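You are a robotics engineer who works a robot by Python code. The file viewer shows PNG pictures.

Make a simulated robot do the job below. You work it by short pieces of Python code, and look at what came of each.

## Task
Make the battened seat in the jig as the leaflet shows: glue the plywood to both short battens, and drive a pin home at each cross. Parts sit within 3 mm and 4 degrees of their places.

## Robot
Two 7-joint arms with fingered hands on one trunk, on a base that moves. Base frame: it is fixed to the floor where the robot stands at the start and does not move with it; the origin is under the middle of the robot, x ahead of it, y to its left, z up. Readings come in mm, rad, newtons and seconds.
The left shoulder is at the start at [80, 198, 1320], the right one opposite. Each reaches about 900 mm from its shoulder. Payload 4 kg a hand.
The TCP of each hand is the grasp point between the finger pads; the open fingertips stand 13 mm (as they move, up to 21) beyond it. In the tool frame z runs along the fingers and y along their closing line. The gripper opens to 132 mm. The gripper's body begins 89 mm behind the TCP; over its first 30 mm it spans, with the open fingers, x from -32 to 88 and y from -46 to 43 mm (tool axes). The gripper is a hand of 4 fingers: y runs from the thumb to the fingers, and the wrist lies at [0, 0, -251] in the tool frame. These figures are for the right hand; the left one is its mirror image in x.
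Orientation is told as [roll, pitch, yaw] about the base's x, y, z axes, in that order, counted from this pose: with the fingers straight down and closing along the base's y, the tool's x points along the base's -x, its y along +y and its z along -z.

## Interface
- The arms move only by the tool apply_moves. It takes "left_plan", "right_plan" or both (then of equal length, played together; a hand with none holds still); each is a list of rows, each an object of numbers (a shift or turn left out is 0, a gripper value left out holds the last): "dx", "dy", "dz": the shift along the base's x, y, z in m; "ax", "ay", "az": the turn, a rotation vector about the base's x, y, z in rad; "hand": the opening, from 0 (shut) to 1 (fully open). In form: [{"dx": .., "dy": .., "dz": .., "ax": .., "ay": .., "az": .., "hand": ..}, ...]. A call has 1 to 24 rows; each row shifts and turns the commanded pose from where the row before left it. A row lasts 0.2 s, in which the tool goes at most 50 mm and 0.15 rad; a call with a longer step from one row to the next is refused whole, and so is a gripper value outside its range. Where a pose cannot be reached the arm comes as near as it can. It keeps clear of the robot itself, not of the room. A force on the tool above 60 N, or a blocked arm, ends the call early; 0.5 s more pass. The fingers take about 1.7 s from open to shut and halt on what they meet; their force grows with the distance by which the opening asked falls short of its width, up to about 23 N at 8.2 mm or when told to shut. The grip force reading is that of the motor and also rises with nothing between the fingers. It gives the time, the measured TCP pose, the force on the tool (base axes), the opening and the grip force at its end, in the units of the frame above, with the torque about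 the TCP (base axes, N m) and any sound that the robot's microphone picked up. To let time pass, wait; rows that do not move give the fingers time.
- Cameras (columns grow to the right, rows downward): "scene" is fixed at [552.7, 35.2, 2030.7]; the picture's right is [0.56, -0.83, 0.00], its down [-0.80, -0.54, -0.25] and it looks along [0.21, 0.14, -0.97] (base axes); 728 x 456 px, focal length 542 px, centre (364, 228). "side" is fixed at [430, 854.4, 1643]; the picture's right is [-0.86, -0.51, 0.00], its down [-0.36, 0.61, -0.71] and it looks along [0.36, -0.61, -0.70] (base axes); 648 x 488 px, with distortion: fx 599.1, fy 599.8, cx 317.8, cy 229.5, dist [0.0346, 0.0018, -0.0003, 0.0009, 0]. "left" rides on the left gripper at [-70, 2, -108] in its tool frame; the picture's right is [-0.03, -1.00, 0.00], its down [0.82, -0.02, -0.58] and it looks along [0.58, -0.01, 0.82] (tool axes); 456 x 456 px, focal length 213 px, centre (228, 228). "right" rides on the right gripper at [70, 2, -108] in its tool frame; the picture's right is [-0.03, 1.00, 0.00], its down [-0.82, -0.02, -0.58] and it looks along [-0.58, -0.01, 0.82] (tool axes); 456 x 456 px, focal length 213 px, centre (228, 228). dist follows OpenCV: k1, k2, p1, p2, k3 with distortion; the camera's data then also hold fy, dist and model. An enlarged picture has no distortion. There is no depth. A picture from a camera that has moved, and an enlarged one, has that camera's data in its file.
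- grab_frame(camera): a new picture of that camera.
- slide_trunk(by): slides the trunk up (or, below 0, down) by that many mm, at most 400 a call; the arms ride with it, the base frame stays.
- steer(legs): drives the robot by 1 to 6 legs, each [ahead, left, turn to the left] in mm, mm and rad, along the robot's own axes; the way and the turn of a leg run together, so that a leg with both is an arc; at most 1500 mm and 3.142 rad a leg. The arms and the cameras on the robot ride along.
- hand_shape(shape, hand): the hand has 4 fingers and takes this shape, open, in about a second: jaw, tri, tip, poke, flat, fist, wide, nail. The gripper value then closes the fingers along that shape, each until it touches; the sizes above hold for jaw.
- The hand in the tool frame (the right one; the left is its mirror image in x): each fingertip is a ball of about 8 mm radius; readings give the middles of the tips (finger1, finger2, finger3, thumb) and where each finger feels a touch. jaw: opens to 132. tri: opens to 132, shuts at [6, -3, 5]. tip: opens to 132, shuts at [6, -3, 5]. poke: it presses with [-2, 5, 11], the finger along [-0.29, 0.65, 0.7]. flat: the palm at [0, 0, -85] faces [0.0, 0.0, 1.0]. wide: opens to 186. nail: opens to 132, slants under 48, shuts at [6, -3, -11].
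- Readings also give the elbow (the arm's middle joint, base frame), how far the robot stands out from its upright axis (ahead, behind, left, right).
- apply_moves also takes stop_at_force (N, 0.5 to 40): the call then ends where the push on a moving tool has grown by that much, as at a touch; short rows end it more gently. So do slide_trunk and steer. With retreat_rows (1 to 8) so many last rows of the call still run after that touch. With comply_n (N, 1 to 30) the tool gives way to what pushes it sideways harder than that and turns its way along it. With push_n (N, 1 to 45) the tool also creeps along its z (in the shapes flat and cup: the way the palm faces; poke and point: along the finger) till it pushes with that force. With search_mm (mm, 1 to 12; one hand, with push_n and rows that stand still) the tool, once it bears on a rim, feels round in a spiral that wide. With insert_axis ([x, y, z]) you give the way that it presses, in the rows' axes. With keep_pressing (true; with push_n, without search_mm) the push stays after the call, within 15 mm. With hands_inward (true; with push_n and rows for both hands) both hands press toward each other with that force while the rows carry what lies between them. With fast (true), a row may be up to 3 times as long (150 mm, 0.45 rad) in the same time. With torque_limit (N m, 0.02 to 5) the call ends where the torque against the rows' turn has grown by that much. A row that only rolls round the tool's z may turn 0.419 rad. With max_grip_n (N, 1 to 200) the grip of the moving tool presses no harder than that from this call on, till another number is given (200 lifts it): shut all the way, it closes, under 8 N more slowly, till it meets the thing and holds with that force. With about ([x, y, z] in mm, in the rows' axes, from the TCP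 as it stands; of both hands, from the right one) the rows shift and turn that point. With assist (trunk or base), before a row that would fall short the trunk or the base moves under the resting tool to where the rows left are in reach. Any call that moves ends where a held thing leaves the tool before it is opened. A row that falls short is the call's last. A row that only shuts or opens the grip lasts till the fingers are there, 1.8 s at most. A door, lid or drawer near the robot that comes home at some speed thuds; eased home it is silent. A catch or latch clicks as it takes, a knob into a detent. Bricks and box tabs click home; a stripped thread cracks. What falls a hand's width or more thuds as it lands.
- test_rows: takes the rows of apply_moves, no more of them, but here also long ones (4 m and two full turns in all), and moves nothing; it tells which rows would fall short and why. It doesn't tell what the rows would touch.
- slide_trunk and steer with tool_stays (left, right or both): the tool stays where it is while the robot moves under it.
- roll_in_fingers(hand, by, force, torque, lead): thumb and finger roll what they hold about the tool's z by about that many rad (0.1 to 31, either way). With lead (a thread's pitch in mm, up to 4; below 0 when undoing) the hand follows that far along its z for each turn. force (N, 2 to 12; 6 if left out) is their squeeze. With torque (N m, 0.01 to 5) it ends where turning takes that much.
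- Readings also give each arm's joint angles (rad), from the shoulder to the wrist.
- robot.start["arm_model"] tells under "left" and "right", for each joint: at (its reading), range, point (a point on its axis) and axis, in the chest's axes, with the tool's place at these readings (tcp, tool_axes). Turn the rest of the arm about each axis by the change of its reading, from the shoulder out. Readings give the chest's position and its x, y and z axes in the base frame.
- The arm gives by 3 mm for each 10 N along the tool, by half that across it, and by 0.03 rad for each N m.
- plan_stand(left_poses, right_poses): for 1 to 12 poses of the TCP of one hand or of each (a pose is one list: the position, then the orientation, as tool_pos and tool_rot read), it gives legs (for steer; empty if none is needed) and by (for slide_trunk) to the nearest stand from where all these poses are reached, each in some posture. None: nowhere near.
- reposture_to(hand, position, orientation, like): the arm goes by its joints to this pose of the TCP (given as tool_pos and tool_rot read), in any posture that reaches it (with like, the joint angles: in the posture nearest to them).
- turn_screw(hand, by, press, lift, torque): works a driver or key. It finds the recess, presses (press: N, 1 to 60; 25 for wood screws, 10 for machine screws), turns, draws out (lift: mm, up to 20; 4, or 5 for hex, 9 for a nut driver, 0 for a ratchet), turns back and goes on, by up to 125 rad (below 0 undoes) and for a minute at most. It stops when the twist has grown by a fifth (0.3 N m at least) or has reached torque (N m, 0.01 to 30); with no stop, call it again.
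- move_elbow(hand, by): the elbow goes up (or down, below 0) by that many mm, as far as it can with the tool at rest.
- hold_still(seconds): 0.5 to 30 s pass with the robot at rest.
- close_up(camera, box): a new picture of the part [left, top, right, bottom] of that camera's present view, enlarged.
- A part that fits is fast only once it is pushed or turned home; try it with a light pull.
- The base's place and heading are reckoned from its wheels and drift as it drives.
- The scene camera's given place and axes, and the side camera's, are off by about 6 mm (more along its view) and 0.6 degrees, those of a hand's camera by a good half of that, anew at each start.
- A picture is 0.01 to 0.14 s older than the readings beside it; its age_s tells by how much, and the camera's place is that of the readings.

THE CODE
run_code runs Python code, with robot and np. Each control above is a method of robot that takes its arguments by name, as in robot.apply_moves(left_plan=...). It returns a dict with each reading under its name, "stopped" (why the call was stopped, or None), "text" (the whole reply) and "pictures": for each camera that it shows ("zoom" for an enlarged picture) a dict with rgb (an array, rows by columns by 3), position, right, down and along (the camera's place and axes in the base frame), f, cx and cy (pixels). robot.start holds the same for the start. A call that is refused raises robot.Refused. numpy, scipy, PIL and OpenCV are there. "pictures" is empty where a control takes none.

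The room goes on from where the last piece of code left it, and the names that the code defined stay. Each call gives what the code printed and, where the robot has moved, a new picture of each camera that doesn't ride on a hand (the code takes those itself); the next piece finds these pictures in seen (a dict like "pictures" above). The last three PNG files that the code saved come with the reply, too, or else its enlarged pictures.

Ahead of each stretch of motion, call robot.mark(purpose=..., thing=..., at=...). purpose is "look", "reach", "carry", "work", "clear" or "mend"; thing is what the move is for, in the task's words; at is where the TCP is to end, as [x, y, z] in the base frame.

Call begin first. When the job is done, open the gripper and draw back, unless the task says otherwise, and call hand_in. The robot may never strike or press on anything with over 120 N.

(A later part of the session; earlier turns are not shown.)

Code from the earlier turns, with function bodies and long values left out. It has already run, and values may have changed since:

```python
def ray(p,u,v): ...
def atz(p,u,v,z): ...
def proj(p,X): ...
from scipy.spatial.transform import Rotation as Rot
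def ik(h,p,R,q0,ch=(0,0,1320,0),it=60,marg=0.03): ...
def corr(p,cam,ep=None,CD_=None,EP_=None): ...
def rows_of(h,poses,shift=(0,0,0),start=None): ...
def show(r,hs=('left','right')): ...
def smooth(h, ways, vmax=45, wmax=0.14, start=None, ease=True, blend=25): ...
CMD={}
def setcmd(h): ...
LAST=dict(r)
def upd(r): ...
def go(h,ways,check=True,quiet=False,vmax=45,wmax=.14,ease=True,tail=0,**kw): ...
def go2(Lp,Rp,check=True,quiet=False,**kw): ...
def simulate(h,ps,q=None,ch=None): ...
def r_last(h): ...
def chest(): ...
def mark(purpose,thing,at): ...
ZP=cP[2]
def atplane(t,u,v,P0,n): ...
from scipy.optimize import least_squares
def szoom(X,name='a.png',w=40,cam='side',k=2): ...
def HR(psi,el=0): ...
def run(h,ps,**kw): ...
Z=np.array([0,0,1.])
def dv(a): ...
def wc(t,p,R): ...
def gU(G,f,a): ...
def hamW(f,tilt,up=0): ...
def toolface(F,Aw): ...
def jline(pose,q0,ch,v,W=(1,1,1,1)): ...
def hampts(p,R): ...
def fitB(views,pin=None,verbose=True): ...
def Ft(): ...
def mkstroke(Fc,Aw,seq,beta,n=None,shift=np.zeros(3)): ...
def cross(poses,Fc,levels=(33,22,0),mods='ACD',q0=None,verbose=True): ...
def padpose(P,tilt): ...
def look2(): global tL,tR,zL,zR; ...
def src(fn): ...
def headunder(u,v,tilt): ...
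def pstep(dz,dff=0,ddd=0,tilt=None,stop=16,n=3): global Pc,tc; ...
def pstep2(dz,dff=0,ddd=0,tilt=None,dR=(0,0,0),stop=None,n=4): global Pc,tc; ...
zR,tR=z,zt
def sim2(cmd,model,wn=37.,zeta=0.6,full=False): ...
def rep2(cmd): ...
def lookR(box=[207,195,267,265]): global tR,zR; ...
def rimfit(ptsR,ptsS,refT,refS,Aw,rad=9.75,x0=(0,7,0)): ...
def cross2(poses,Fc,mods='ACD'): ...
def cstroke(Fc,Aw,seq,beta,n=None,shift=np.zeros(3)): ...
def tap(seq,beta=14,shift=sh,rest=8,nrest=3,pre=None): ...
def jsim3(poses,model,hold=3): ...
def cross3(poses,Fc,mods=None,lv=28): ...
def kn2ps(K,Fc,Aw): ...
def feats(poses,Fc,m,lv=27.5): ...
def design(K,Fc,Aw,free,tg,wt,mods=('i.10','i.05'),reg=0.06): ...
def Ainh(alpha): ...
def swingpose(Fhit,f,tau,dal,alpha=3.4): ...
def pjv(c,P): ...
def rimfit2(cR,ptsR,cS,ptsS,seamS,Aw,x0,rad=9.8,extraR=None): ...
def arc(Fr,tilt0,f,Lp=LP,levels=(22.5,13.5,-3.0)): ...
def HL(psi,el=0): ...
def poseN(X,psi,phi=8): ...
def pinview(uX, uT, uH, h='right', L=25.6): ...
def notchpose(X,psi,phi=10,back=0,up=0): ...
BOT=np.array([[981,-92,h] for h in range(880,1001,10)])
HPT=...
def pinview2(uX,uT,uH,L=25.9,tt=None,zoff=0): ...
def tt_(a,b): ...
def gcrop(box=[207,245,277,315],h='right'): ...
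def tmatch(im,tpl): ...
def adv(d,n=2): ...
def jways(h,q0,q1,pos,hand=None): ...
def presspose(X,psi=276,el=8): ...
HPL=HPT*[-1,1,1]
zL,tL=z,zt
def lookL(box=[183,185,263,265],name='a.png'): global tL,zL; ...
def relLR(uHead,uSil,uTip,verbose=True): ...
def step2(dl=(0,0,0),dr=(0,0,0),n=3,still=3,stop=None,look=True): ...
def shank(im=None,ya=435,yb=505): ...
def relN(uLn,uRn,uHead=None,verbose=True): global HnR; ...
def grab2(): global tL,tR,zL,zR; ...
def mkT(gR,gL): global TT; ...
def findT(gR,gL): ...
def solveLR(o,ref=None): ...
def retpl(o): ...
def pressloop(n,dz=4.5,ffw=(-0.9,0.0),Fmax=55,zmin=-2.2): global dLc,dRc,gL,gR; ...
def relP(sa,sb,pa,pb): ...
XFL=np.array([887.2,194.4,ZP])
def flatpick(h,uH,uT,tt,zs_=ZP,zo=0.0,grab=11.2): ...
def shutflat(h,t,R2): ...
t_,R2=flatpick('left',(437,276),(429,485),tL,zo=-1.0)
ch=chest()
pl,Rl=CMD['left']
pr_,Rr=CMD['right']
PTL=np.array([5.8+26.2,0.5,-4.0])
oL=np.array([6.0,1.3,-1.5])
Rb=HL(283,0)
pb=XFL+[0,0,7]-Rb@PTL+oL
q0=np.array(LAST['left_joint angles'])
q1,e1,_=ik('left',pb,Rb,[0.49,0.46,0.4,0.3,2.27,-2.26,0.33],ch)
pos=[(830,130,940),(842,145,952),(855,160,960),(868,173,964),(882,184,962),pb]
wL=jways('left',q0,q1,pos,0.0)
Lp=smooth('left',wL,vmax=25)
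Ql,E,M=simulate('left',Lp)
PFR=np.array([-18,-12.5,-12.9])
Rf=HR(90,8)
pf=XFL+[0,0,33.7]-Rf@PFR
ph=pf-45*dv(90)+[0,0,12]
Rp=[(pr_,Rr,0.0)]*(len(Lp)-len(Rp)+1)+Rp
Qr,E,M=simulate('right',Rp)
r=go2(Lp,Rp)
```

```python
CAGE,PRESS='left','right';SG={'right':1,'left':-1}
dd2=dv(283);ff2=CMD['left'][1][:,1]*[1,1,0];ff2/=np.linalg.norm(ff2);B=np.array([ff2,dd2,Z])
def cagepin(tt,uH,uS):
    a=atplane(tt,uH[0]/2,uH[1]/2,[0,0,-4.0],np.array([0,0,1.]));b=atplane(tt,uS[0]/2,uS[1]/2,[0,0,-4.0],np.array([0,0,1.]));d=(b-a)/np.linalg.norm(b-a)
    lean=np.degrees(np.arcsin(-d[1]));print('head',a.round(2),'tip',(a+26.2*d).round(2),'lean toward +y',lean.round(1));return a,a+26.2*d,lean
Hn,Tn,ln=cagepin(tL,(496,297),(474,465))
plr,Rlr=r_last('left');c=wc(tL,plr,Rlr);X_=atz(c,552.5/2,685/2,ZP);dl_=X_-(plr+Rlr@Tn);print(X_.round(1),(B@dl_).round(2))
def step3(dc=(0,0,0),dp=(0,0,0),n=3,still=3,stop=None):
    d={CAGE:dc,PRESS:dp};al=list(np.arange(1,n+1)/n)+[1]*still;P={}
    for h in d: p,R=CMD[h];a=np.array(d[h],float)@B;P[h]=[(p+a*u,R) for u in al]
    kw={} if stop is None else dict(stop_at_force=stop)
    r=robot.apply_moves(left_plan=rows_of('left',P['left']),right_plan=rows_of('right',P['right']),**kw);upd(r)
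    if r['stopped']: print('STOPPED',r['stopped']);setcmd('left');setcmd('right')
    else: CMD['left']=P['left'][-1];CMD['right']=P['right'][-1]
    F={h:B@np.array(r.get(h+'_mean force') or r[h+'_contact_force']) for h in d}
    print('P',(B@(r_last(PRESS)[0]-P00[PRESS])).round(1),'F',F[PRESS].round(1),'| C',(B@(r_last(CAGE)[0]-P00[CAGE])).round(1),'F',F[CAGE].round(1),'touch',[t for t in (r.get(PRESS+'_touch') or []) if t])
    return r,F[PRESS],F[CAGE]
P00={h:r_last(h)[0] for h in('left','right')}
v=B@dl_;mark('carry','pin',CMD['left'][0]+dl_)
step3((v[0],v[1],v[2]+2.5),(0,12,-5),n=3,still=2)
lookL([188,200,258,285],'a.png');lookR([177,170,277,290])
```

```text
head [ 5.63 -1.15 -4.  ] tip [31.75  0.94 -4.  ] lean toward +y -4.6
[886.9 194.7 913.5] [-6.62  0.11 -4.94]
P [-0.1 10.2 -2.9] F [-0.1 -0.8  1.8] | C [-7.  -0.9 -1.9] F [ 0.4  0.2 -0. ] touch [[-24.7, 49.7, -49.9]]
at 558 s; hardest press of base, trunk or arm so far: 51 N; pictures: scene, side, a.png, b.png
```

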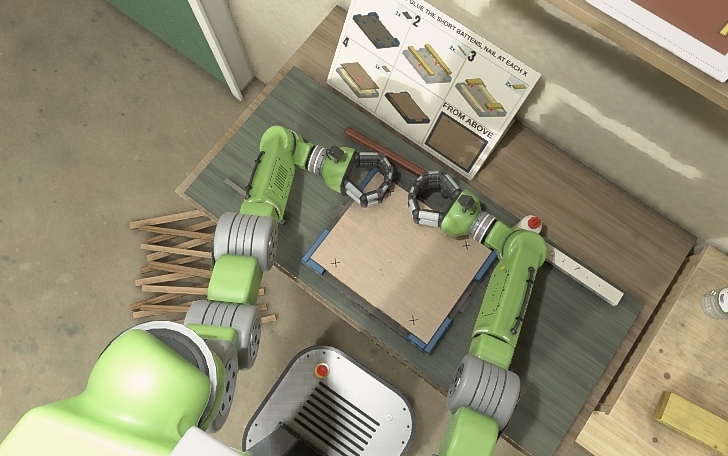

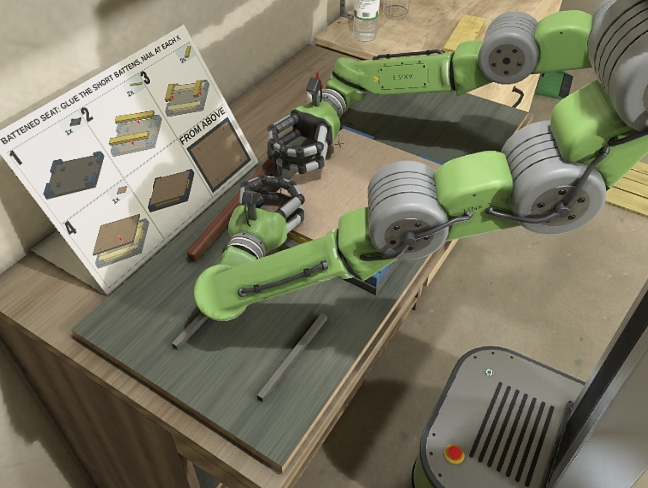

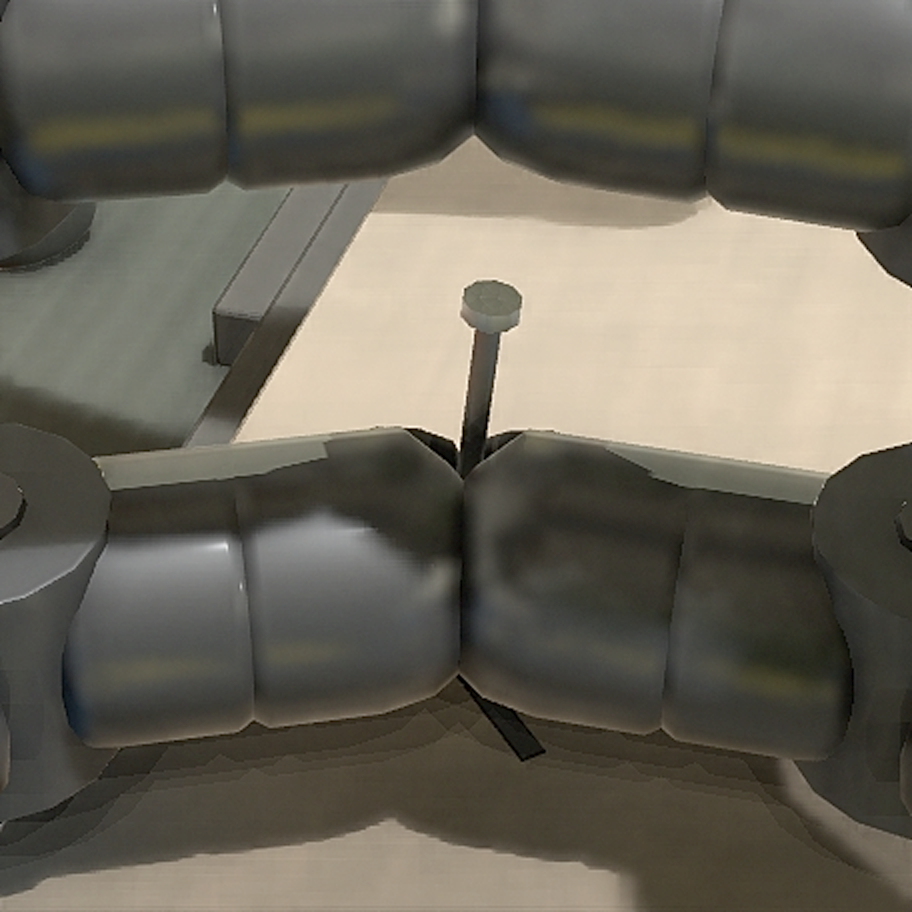

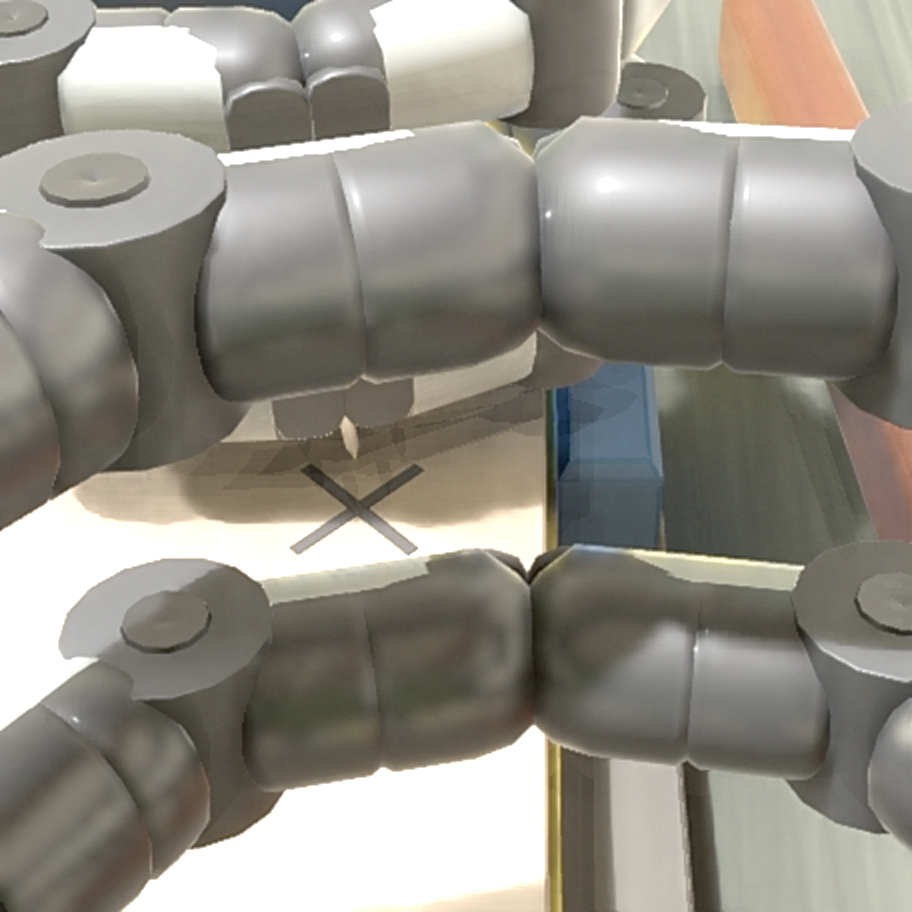

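```python
mark('mend','pin',CMD['right'][0]+[-3,16,0])
step3((0,2.4,-1.5),(-2,0,5),n=2,still=0)
step3((0,0,-2.2),(-1,-16,0),n=3,still=2)
lookL([188,200,258,285],'a.png');lookR([177,190,267,290])
zs=szoom(np.array([950,110,930.]),'c.png',w=70,cam='scene')
```

```text
P [-2.1 11.6 -0.7] F [ 0.3  0.2 -0.4] | C [-8.3  2.8 -3.2] F [-1.1  0.4 -0.6] touch []
P [-4.2 -5.3  0.3] F [ 0.  -0.  -0.2] | C [-8.8  1.8 -6.9] F [-0.2  0.1  0.1] touch []
at 560 s; hardest press of base, trunk or arm so far: 51 N; pictures: scene, side, a.png, b.png, c.png
```

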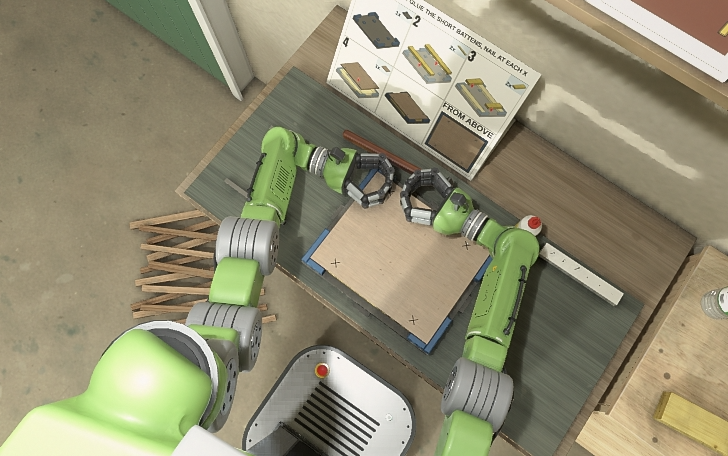

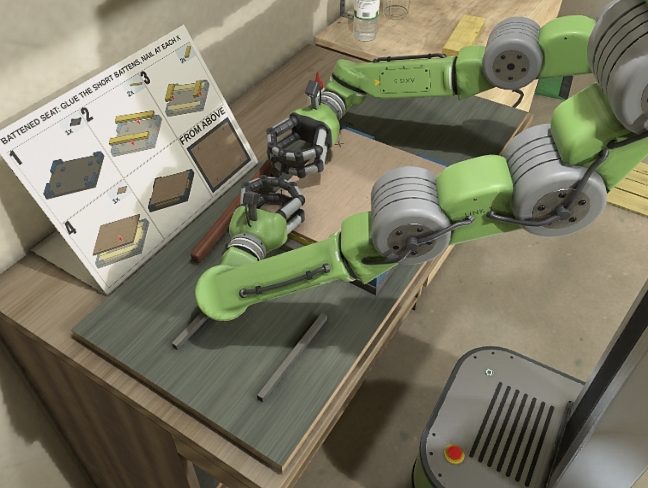

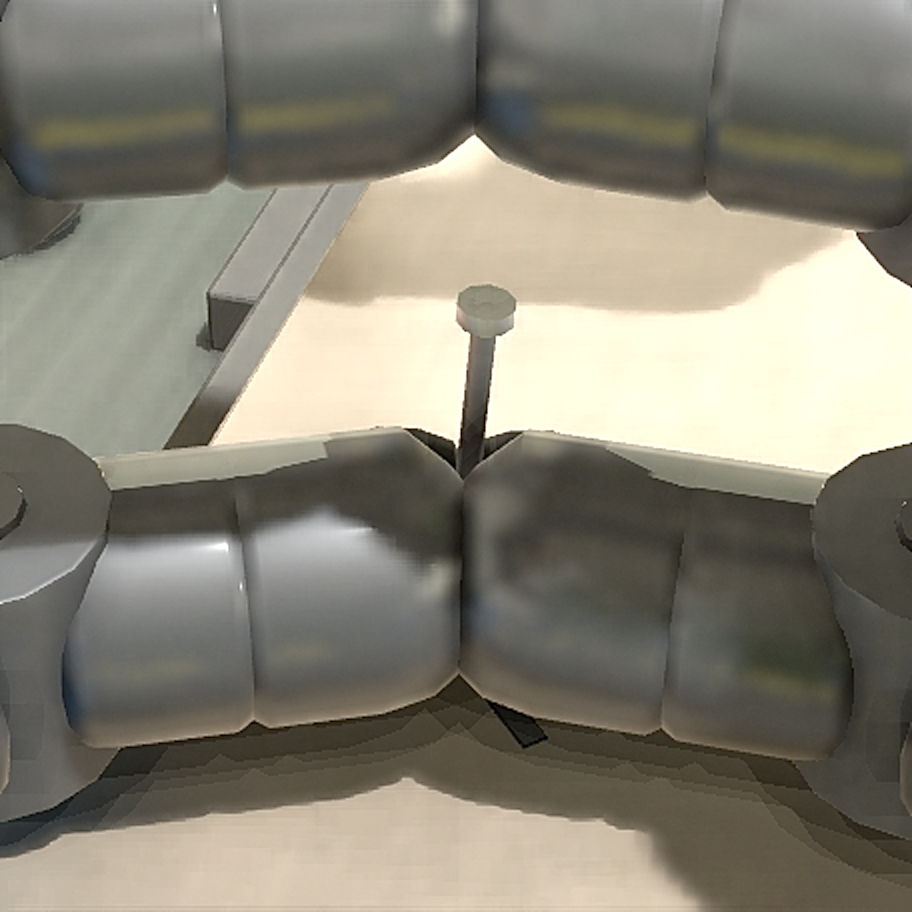

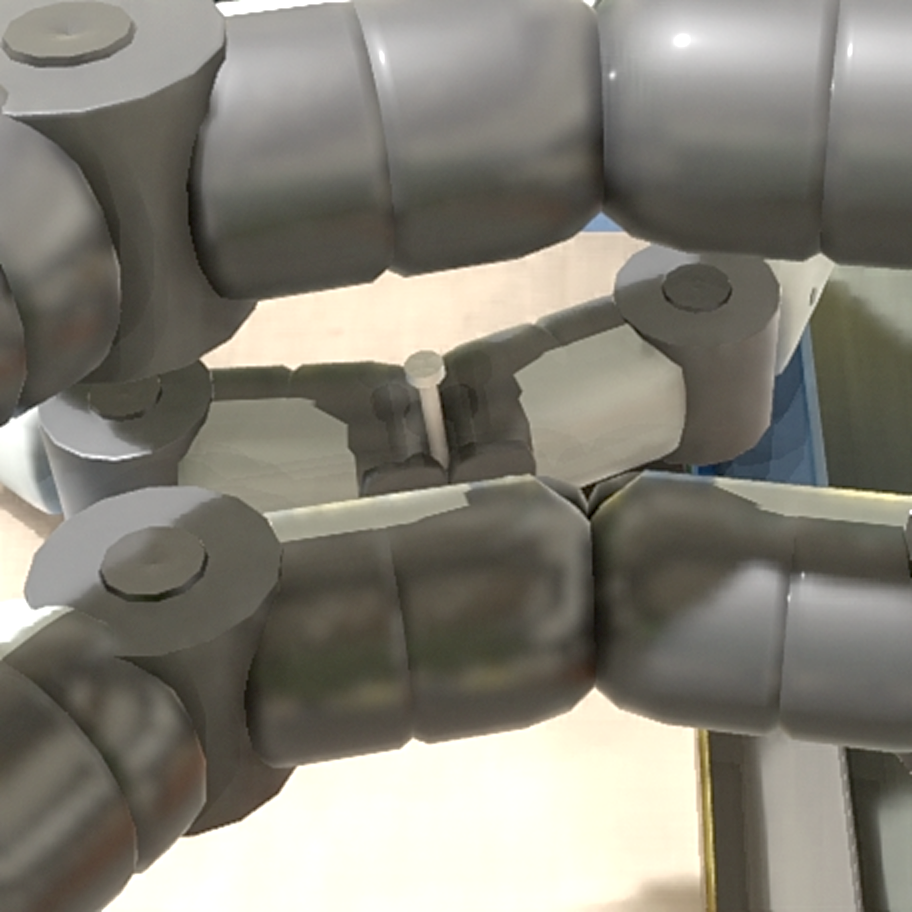

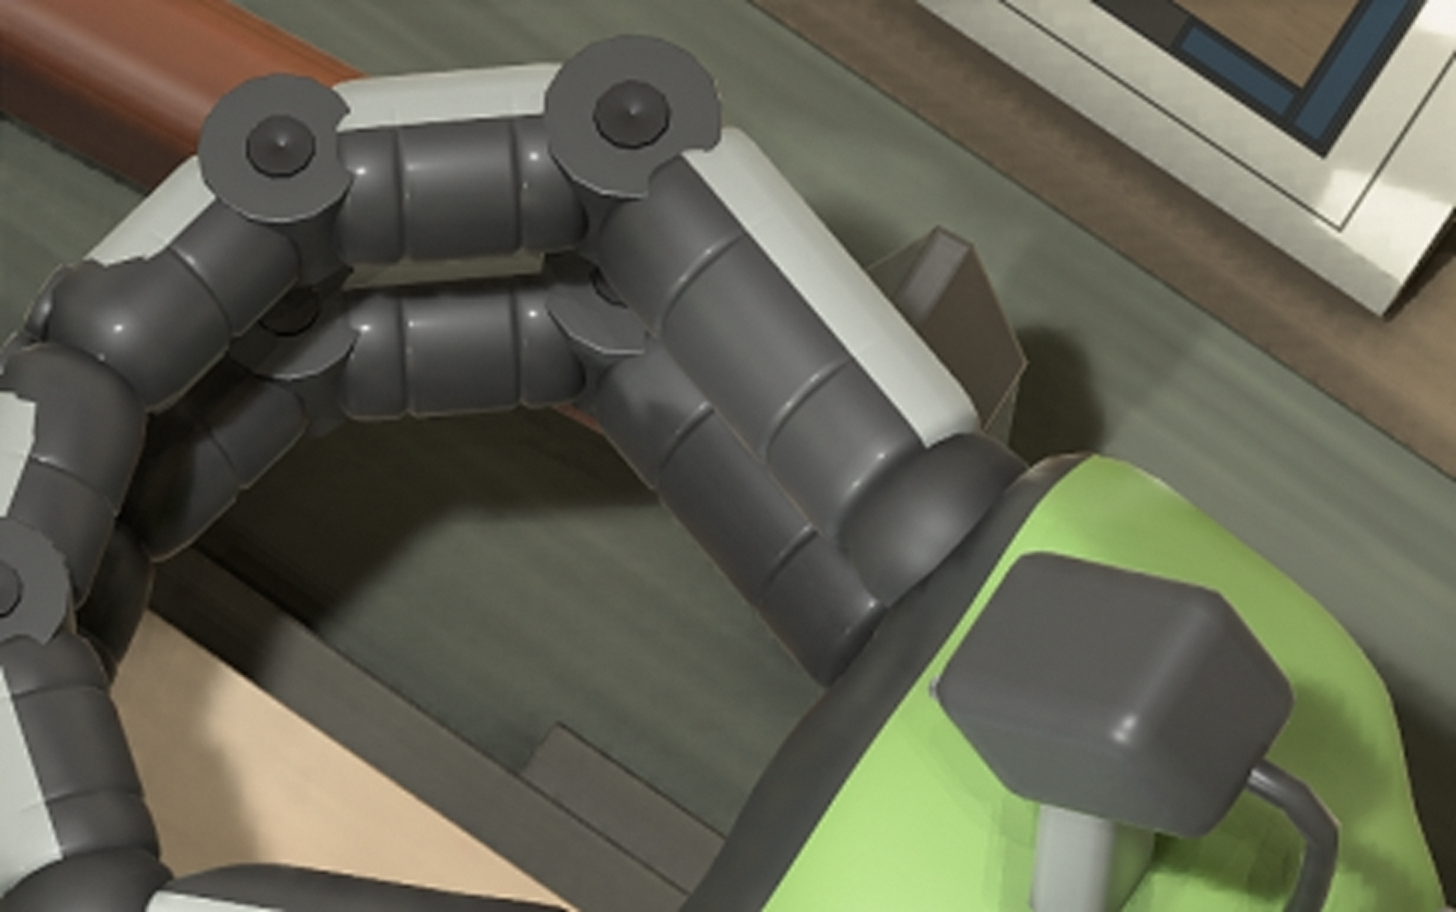

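```python
c1=corr(zs,'scene');pe=atz(c1,956/2,238/2,949.5);print('peen outer end',pe.round(1))
for uv,n in(((632,114),'mid hub'),((281,145),'distal hub')):
    prr,Rrr=r_last('right');P_=atplane(c1,uv[0]/2,uv[1]/2,prr+Rrr@[29,0,0],Rrr[:,0]);print(n,(Rrr.T@(P_-prr)).round(1))
Hn,Tn,ln=cagepin(tL,(486,301),(472,465))
plr,Rlr=r_last('left');print('tip z',(plr+Rlr@Tn).round(1))
c=wc(tR,prr,Rrr);Hw=atz(c,424/2,365/2,ZP+26.2+0.5);print('head by right cam',Hw.round(1),'PF-head',(B@(prr+Rrr@PFR-Hw)).round(1))
pin_=pe-[19,0,0]
for psi,el in((90,8),(88,10),(86,8),(86,11)):
    R=HR(psi,el);p=Hw+[0,0,3]-R@PFR;print(psi,el,'peen inner end in tool',(R.T@(pin_-p)).round(1))
```

```text
peen outer end [975.7 102.  949.5]
mid hub [ 29.   49.  -40.8]
distal hub [ 29.   28.5 -13.8]
head [ 5.93 -0.58 -4.  ] tip [32.1  0.6 -4. ] lean toward +y -2.6
tip z [884.8 192.4 911.2]
head by right cam [883.8 193.7 940.2] PF-head [-8.7 40.8 16.8]
90 8 peen inner end in tool [ -24.5   60.4 -104.6]
88 10 peen inner end in tool [ -27.3   63.5 -101.7]
86 8 peen inner end in tool [-23.8  66.6 -99.3]
86 11 peen inner end in tool [-28.3  66.6 -98.9]
at 560 s; hardest press of base, trunk or arm so far: 51 N; pictures: none, as the robot has not moved
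```

```python
mark('reach','pin',CMD['right'][0]+np.array([6.5,-29,-6])@B)
step3((0,0,-1.2),(2,-18,-1),n=3,still=0)
step3((0,0,-1.2),(3.5,-11,-5),n=2,still=3)
lookL([183,185,263,275],'a.png');lookR([182,185,282,300])
```

```text
P [ -1.1 -23.1   0.5] F [0.2 0.3 0.3] | C [-7.3  1.9 -6.8] F [-0.1 -0.1  0. ] touch []
P [  2.8 -34.7  -4.6] F [-0.  -0.1 -0.2] | C [-7.9  2.3 -7.1] F [-0.   0.   0.5] touch []
at 562 s; hardest press of base, trunk or arm so far: 51 N; pictures: scene, side, a.png, b.png
```

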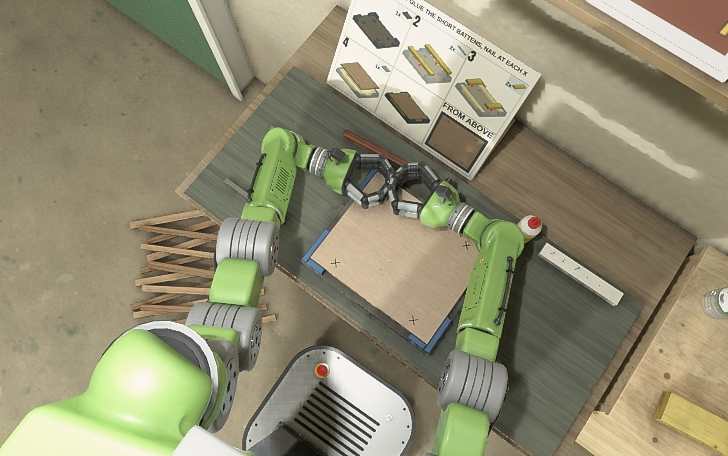

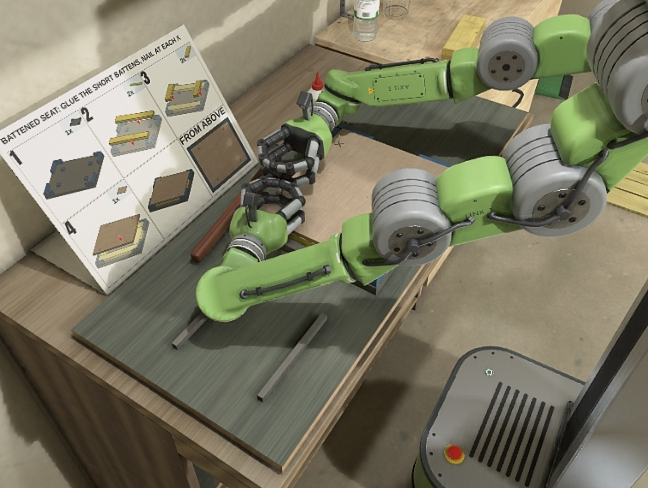

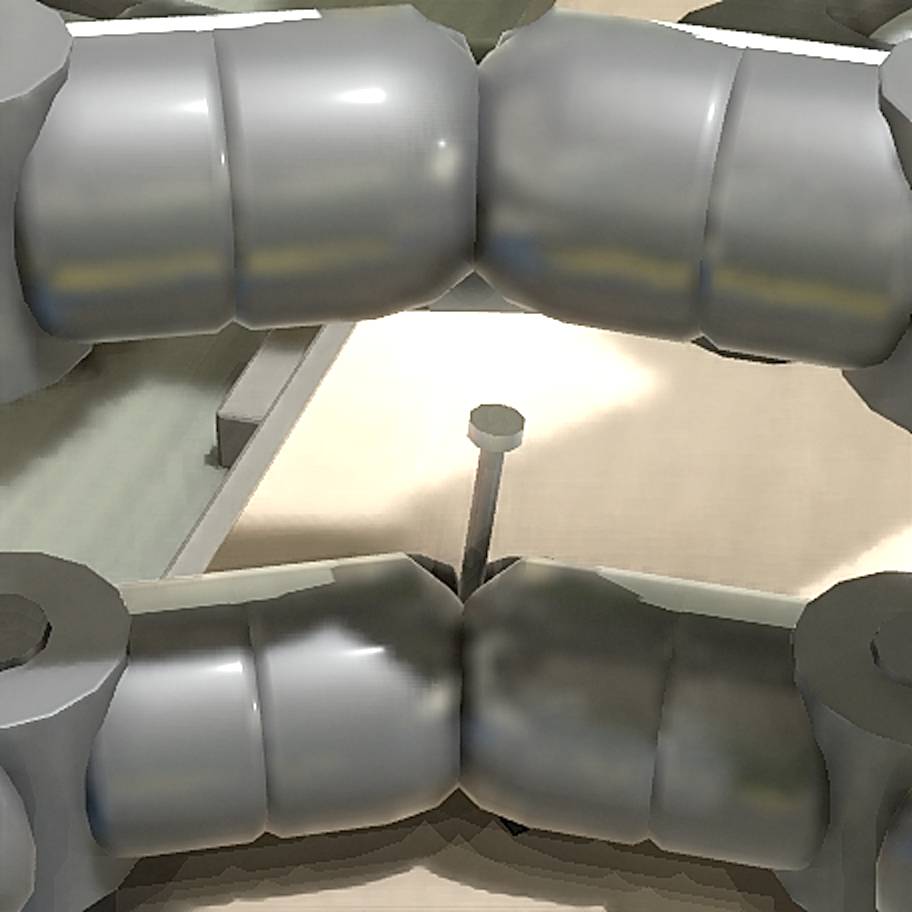

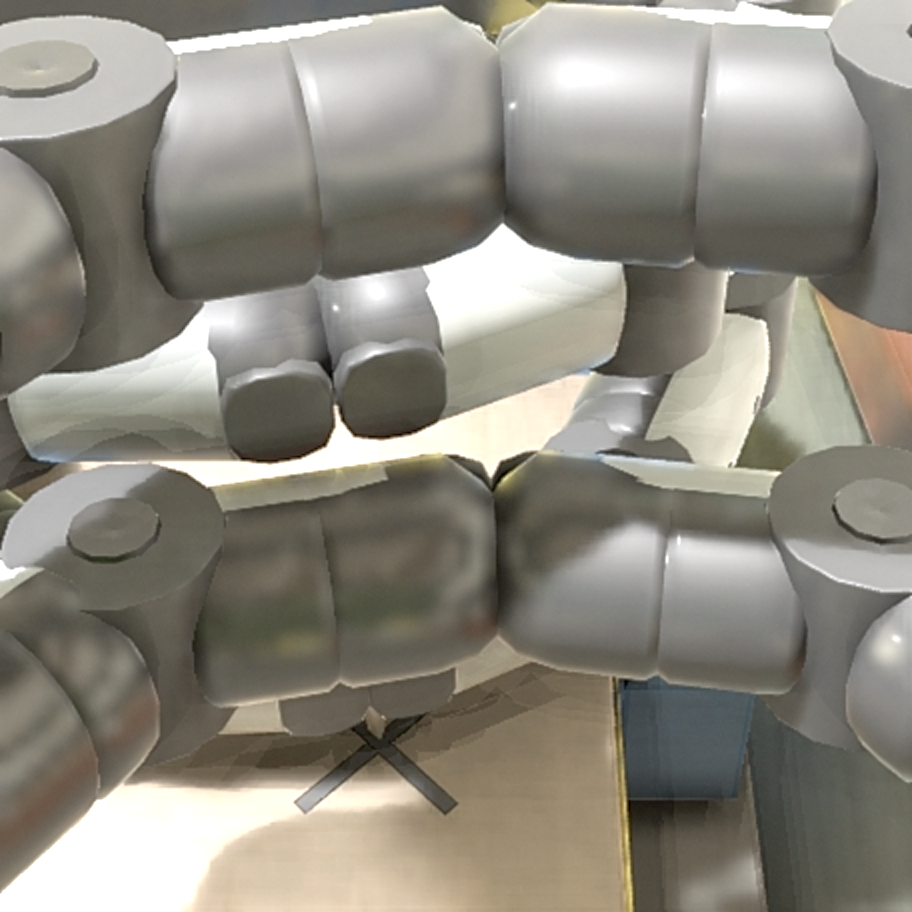

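```python
def cams():
    return (tR,tL) if CAGE=='right' else (tL,tR)
def seamy(h,low):
    t=np.array(LAST[h+'_fingertips']);return (t[1,1]+t[2,1])/2 if low else (t[0,1]+t[3,1])/2
def PFp(): return np.array([-18*SG[PRESS],-12.5,-12.9])
def relG(uPn,uCn,Hn,uSil=None,rs=8.3,verbose=True):
    """uPn: presser's lower nails in the cage camera; uCn: cage's upper nails in the presser camera"""
    tC,tP=cams();Rc=r_last(CAGE)[1];Rp_=r_last(PRESS)[1]
    NP=np.array([-18.2*SG[PRESS],seamy(PRESS,1),-2.5]);NC=np.array([17.8*SG[CAGE],seamy(CAGE,0)+0.3,-2.5]);cC=wc(tC,np.zeros(3),Rc);pf_=PFp()
    def f(x):
        e=list((np.array(proj(wc(tP,x,Rp_),Rc@NC))*2-uCn)/15)
        if uPn is not None: e+=list((np.array(proj(cC,x+Rp_@NP))*2-uPn)/15)
        if uSil is not None:
            o,d=ray(cC,uSil[0]/2,uSil[1]/2);n=np.cross(d,Rp_@np.array([0,-np.cos(.17),-np.sin(.17)]));n/=np.linalg.norm(n);n*=np.sign(n[2]);e.append(((x+Rp_@pf_-o)@n-rs)*(1 if uPn is None else 1e-3))
        return np.array(e)
    s=least_squares(f,Rc@Hn+[0,0,9]-Rp_@pf_);v=B@(s.x+Rp_@pf_-Rc@Hn)
    if verbose: print('PF-head',v.round(2),'res',s.fun.round(2),'' if uSil is None or uPn is None else ('silhouette radius',round(rs+s.fun[-1]*1e3,2)))
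    return v
Hn,Tn,ln=cagepin(tL,(497,420),(474,585))
Hs_=Hn.copy();Hs_[1]=0.3
v=relG(None,(334,402),Hs_,uSil=(480,311))
mark('reach','pin',CMD['right'][0]-(v-[0,3,10])@B)
step3((-1.5,0,-0.3),(-v[0]-1.0,-(v[1]-3.5),-(v[2]-9.8)),n=3,still=3)
BXL=[178,185,258,275];BXR=[192,215,272,295]
lookL(BXL,'a.png');lookR(BXR)
```

```text
head [ 4.69 -1.32 -4.  ] tip [30.8   0.93 -4.  ] lean toward +y -4.9
PF-head [-2.89  9.32 11.69] res [-0.  0.  0.] 
P [  4.6 -39.2  -7.7] F [-0.1 -0.1 -0.2] | C [-9.4  1.2 -8.9] F [0.3 0.1 0.7] touch []
at 563 s; hardest press of base, trunk or arm so far: 51 N; pictures: scene, side, a.png, b.png
```

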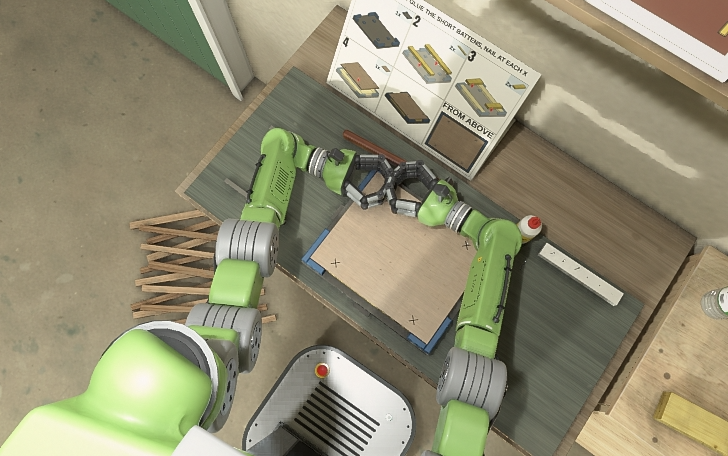

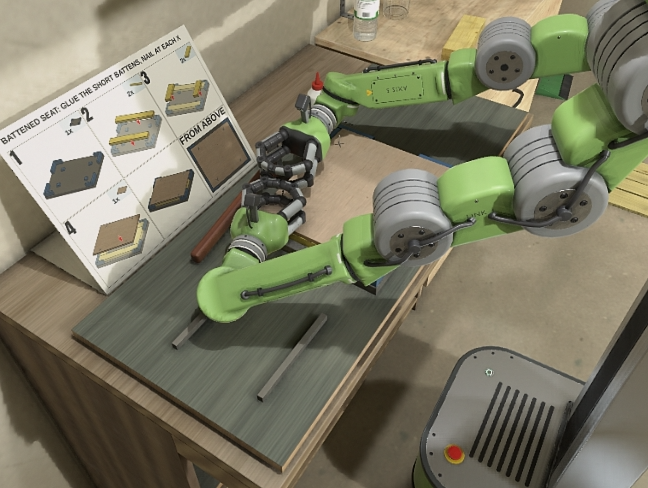

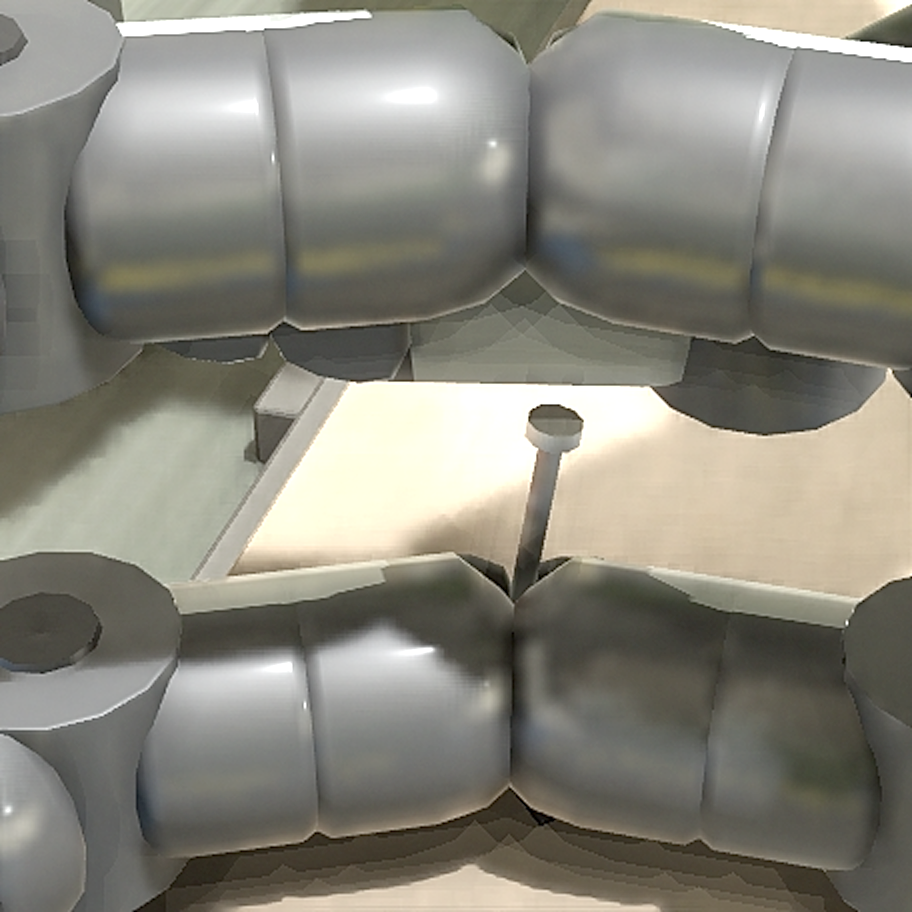

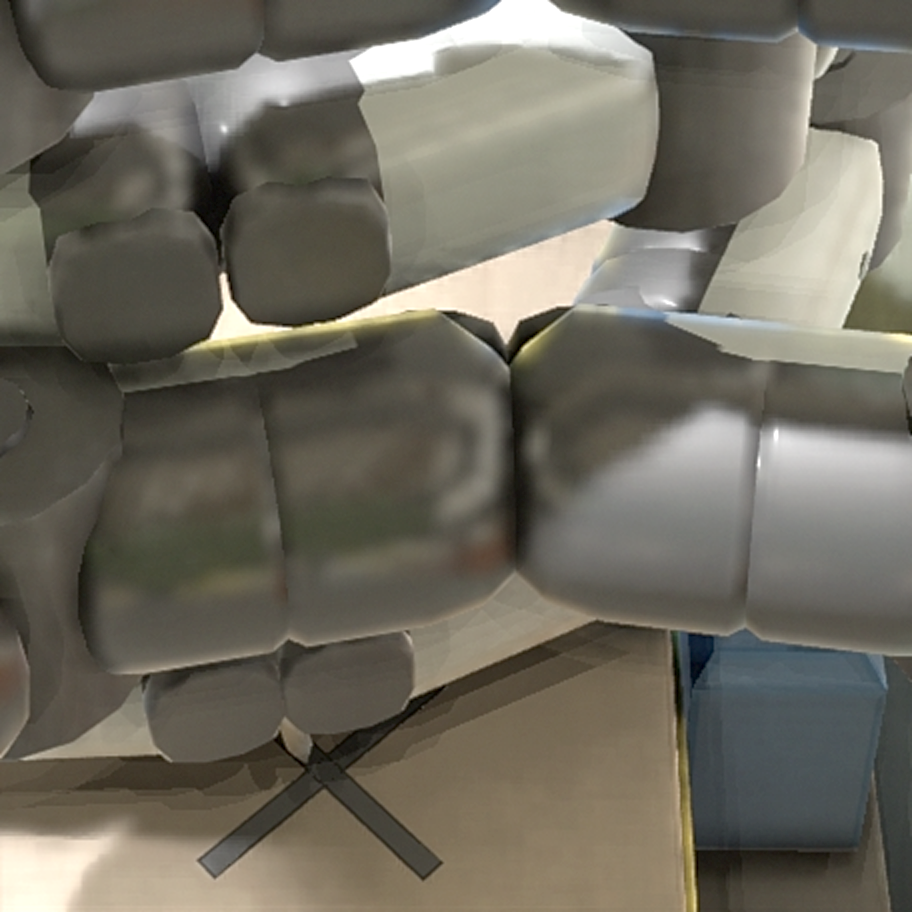

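```python
Hn,Tn,ln=cagepin(tL,(554,420),(525,585))
step3((0,0,-0.8),(0,0,0),n=1,still=0)
step3((2.6,0,0),(0.6,0,0),n=2,still=3)
BXR=[180,215,260,295]
lookL(BXL,'a.png');lookR(BXR)
```

```text
head [ 4.68 -1.69 -4.  ] tip [30.71  1.28 -4.  ] lean toward +y -6.5
P [  4.4 -39.2  -7.4] F [-0.7  0.7 -1. ] | C [-9.4  1.6 -9.4] F [ 0.  -1.4  2.8] touch []
P [  4.4 -39.1  -7.6] F [-0.2  0.5 -0.6] | C [-7.4  1.7 -9. ] F [ 0.  -0.3  1.4] touch []
at 565 s; hardest press of base, trunk or arm so far: 51 N; pictures: scene, side, a.png, b.png
```

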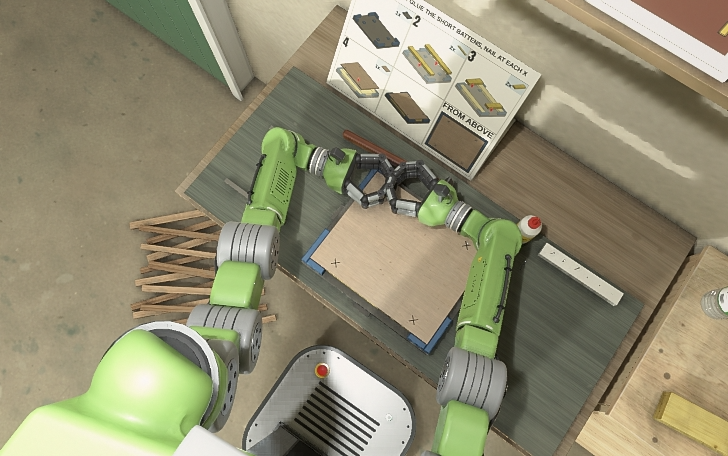

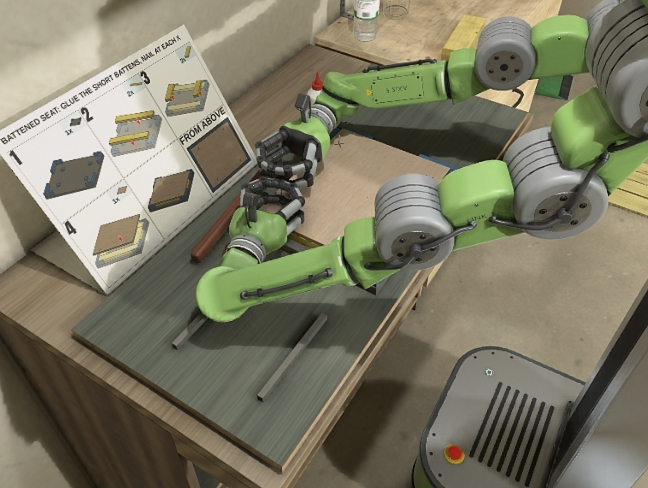

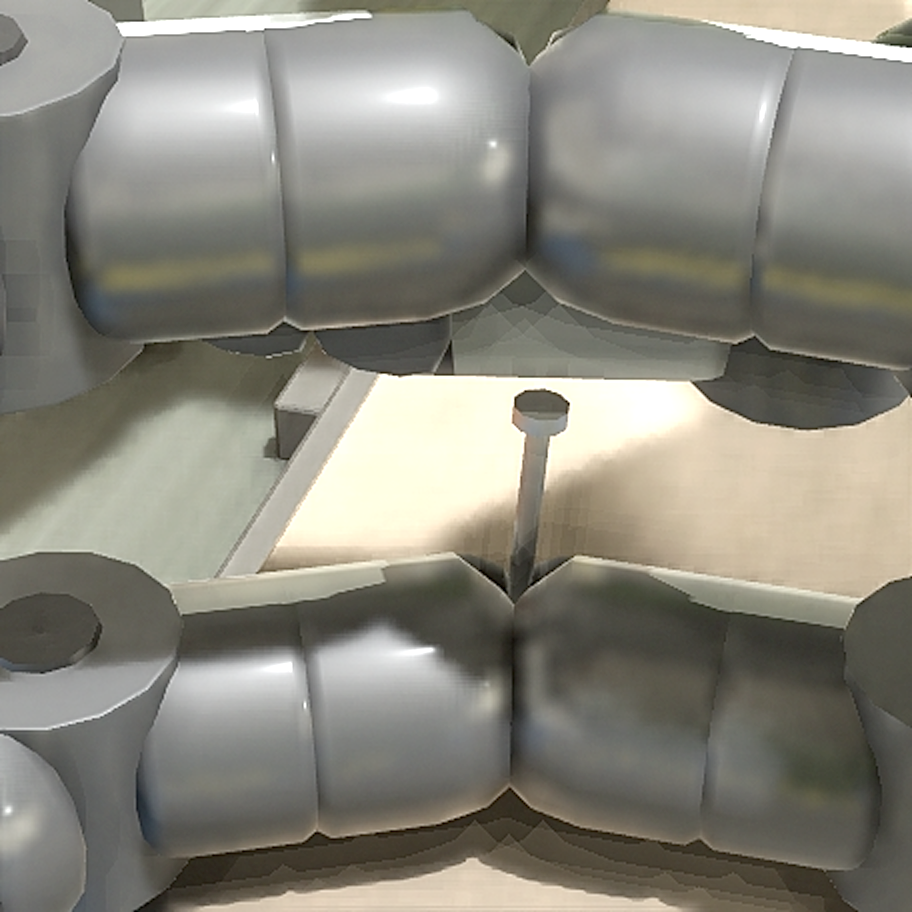

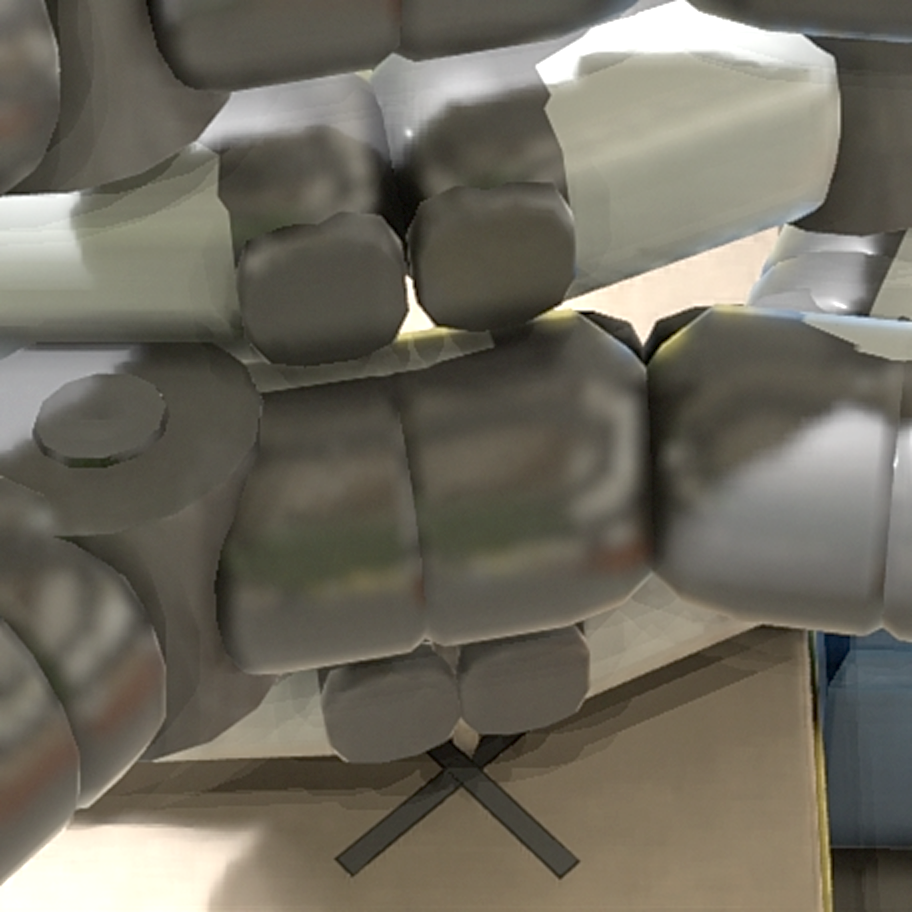

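```python
Hn,Tn,ln=cagepin(tL,(541,405),(521,585))
v=relG((323,293),(408,272),Hn,uSil=(545,378))
mark('work','pin',CMD['right'][0]-(v-[0,0,4])@B)
step3((0,0,0.3),(-v[0],-v[1]*0.8,-(v[2]-8.3)),n=2,still=2)
lookL(BXL,'a.png');lookR(BXR)
```

```text
head [ 3.6  -0.88 -4.  ] tip [29.74  0.83 -4.  ] lean toward +y -3.7
PF-head [-0.95  6.33  9.83] res [ 0.39 -0.12 -0.46 -0.06  0.  ] ('silhouette radius', np.float64(10.07))
P [  6.2 -44.4  -8.7] F [-0.5  3.1 -0.4] | C [-6.7  0.4 -7.8] F [ 0.1 -2.4  1.4] touch [[-10.2, -27.9, -11.0]]
at 566 s; hardest press of base, trunk or arm so far: 51 N; pictures: scene, side, a.png, b.png
```

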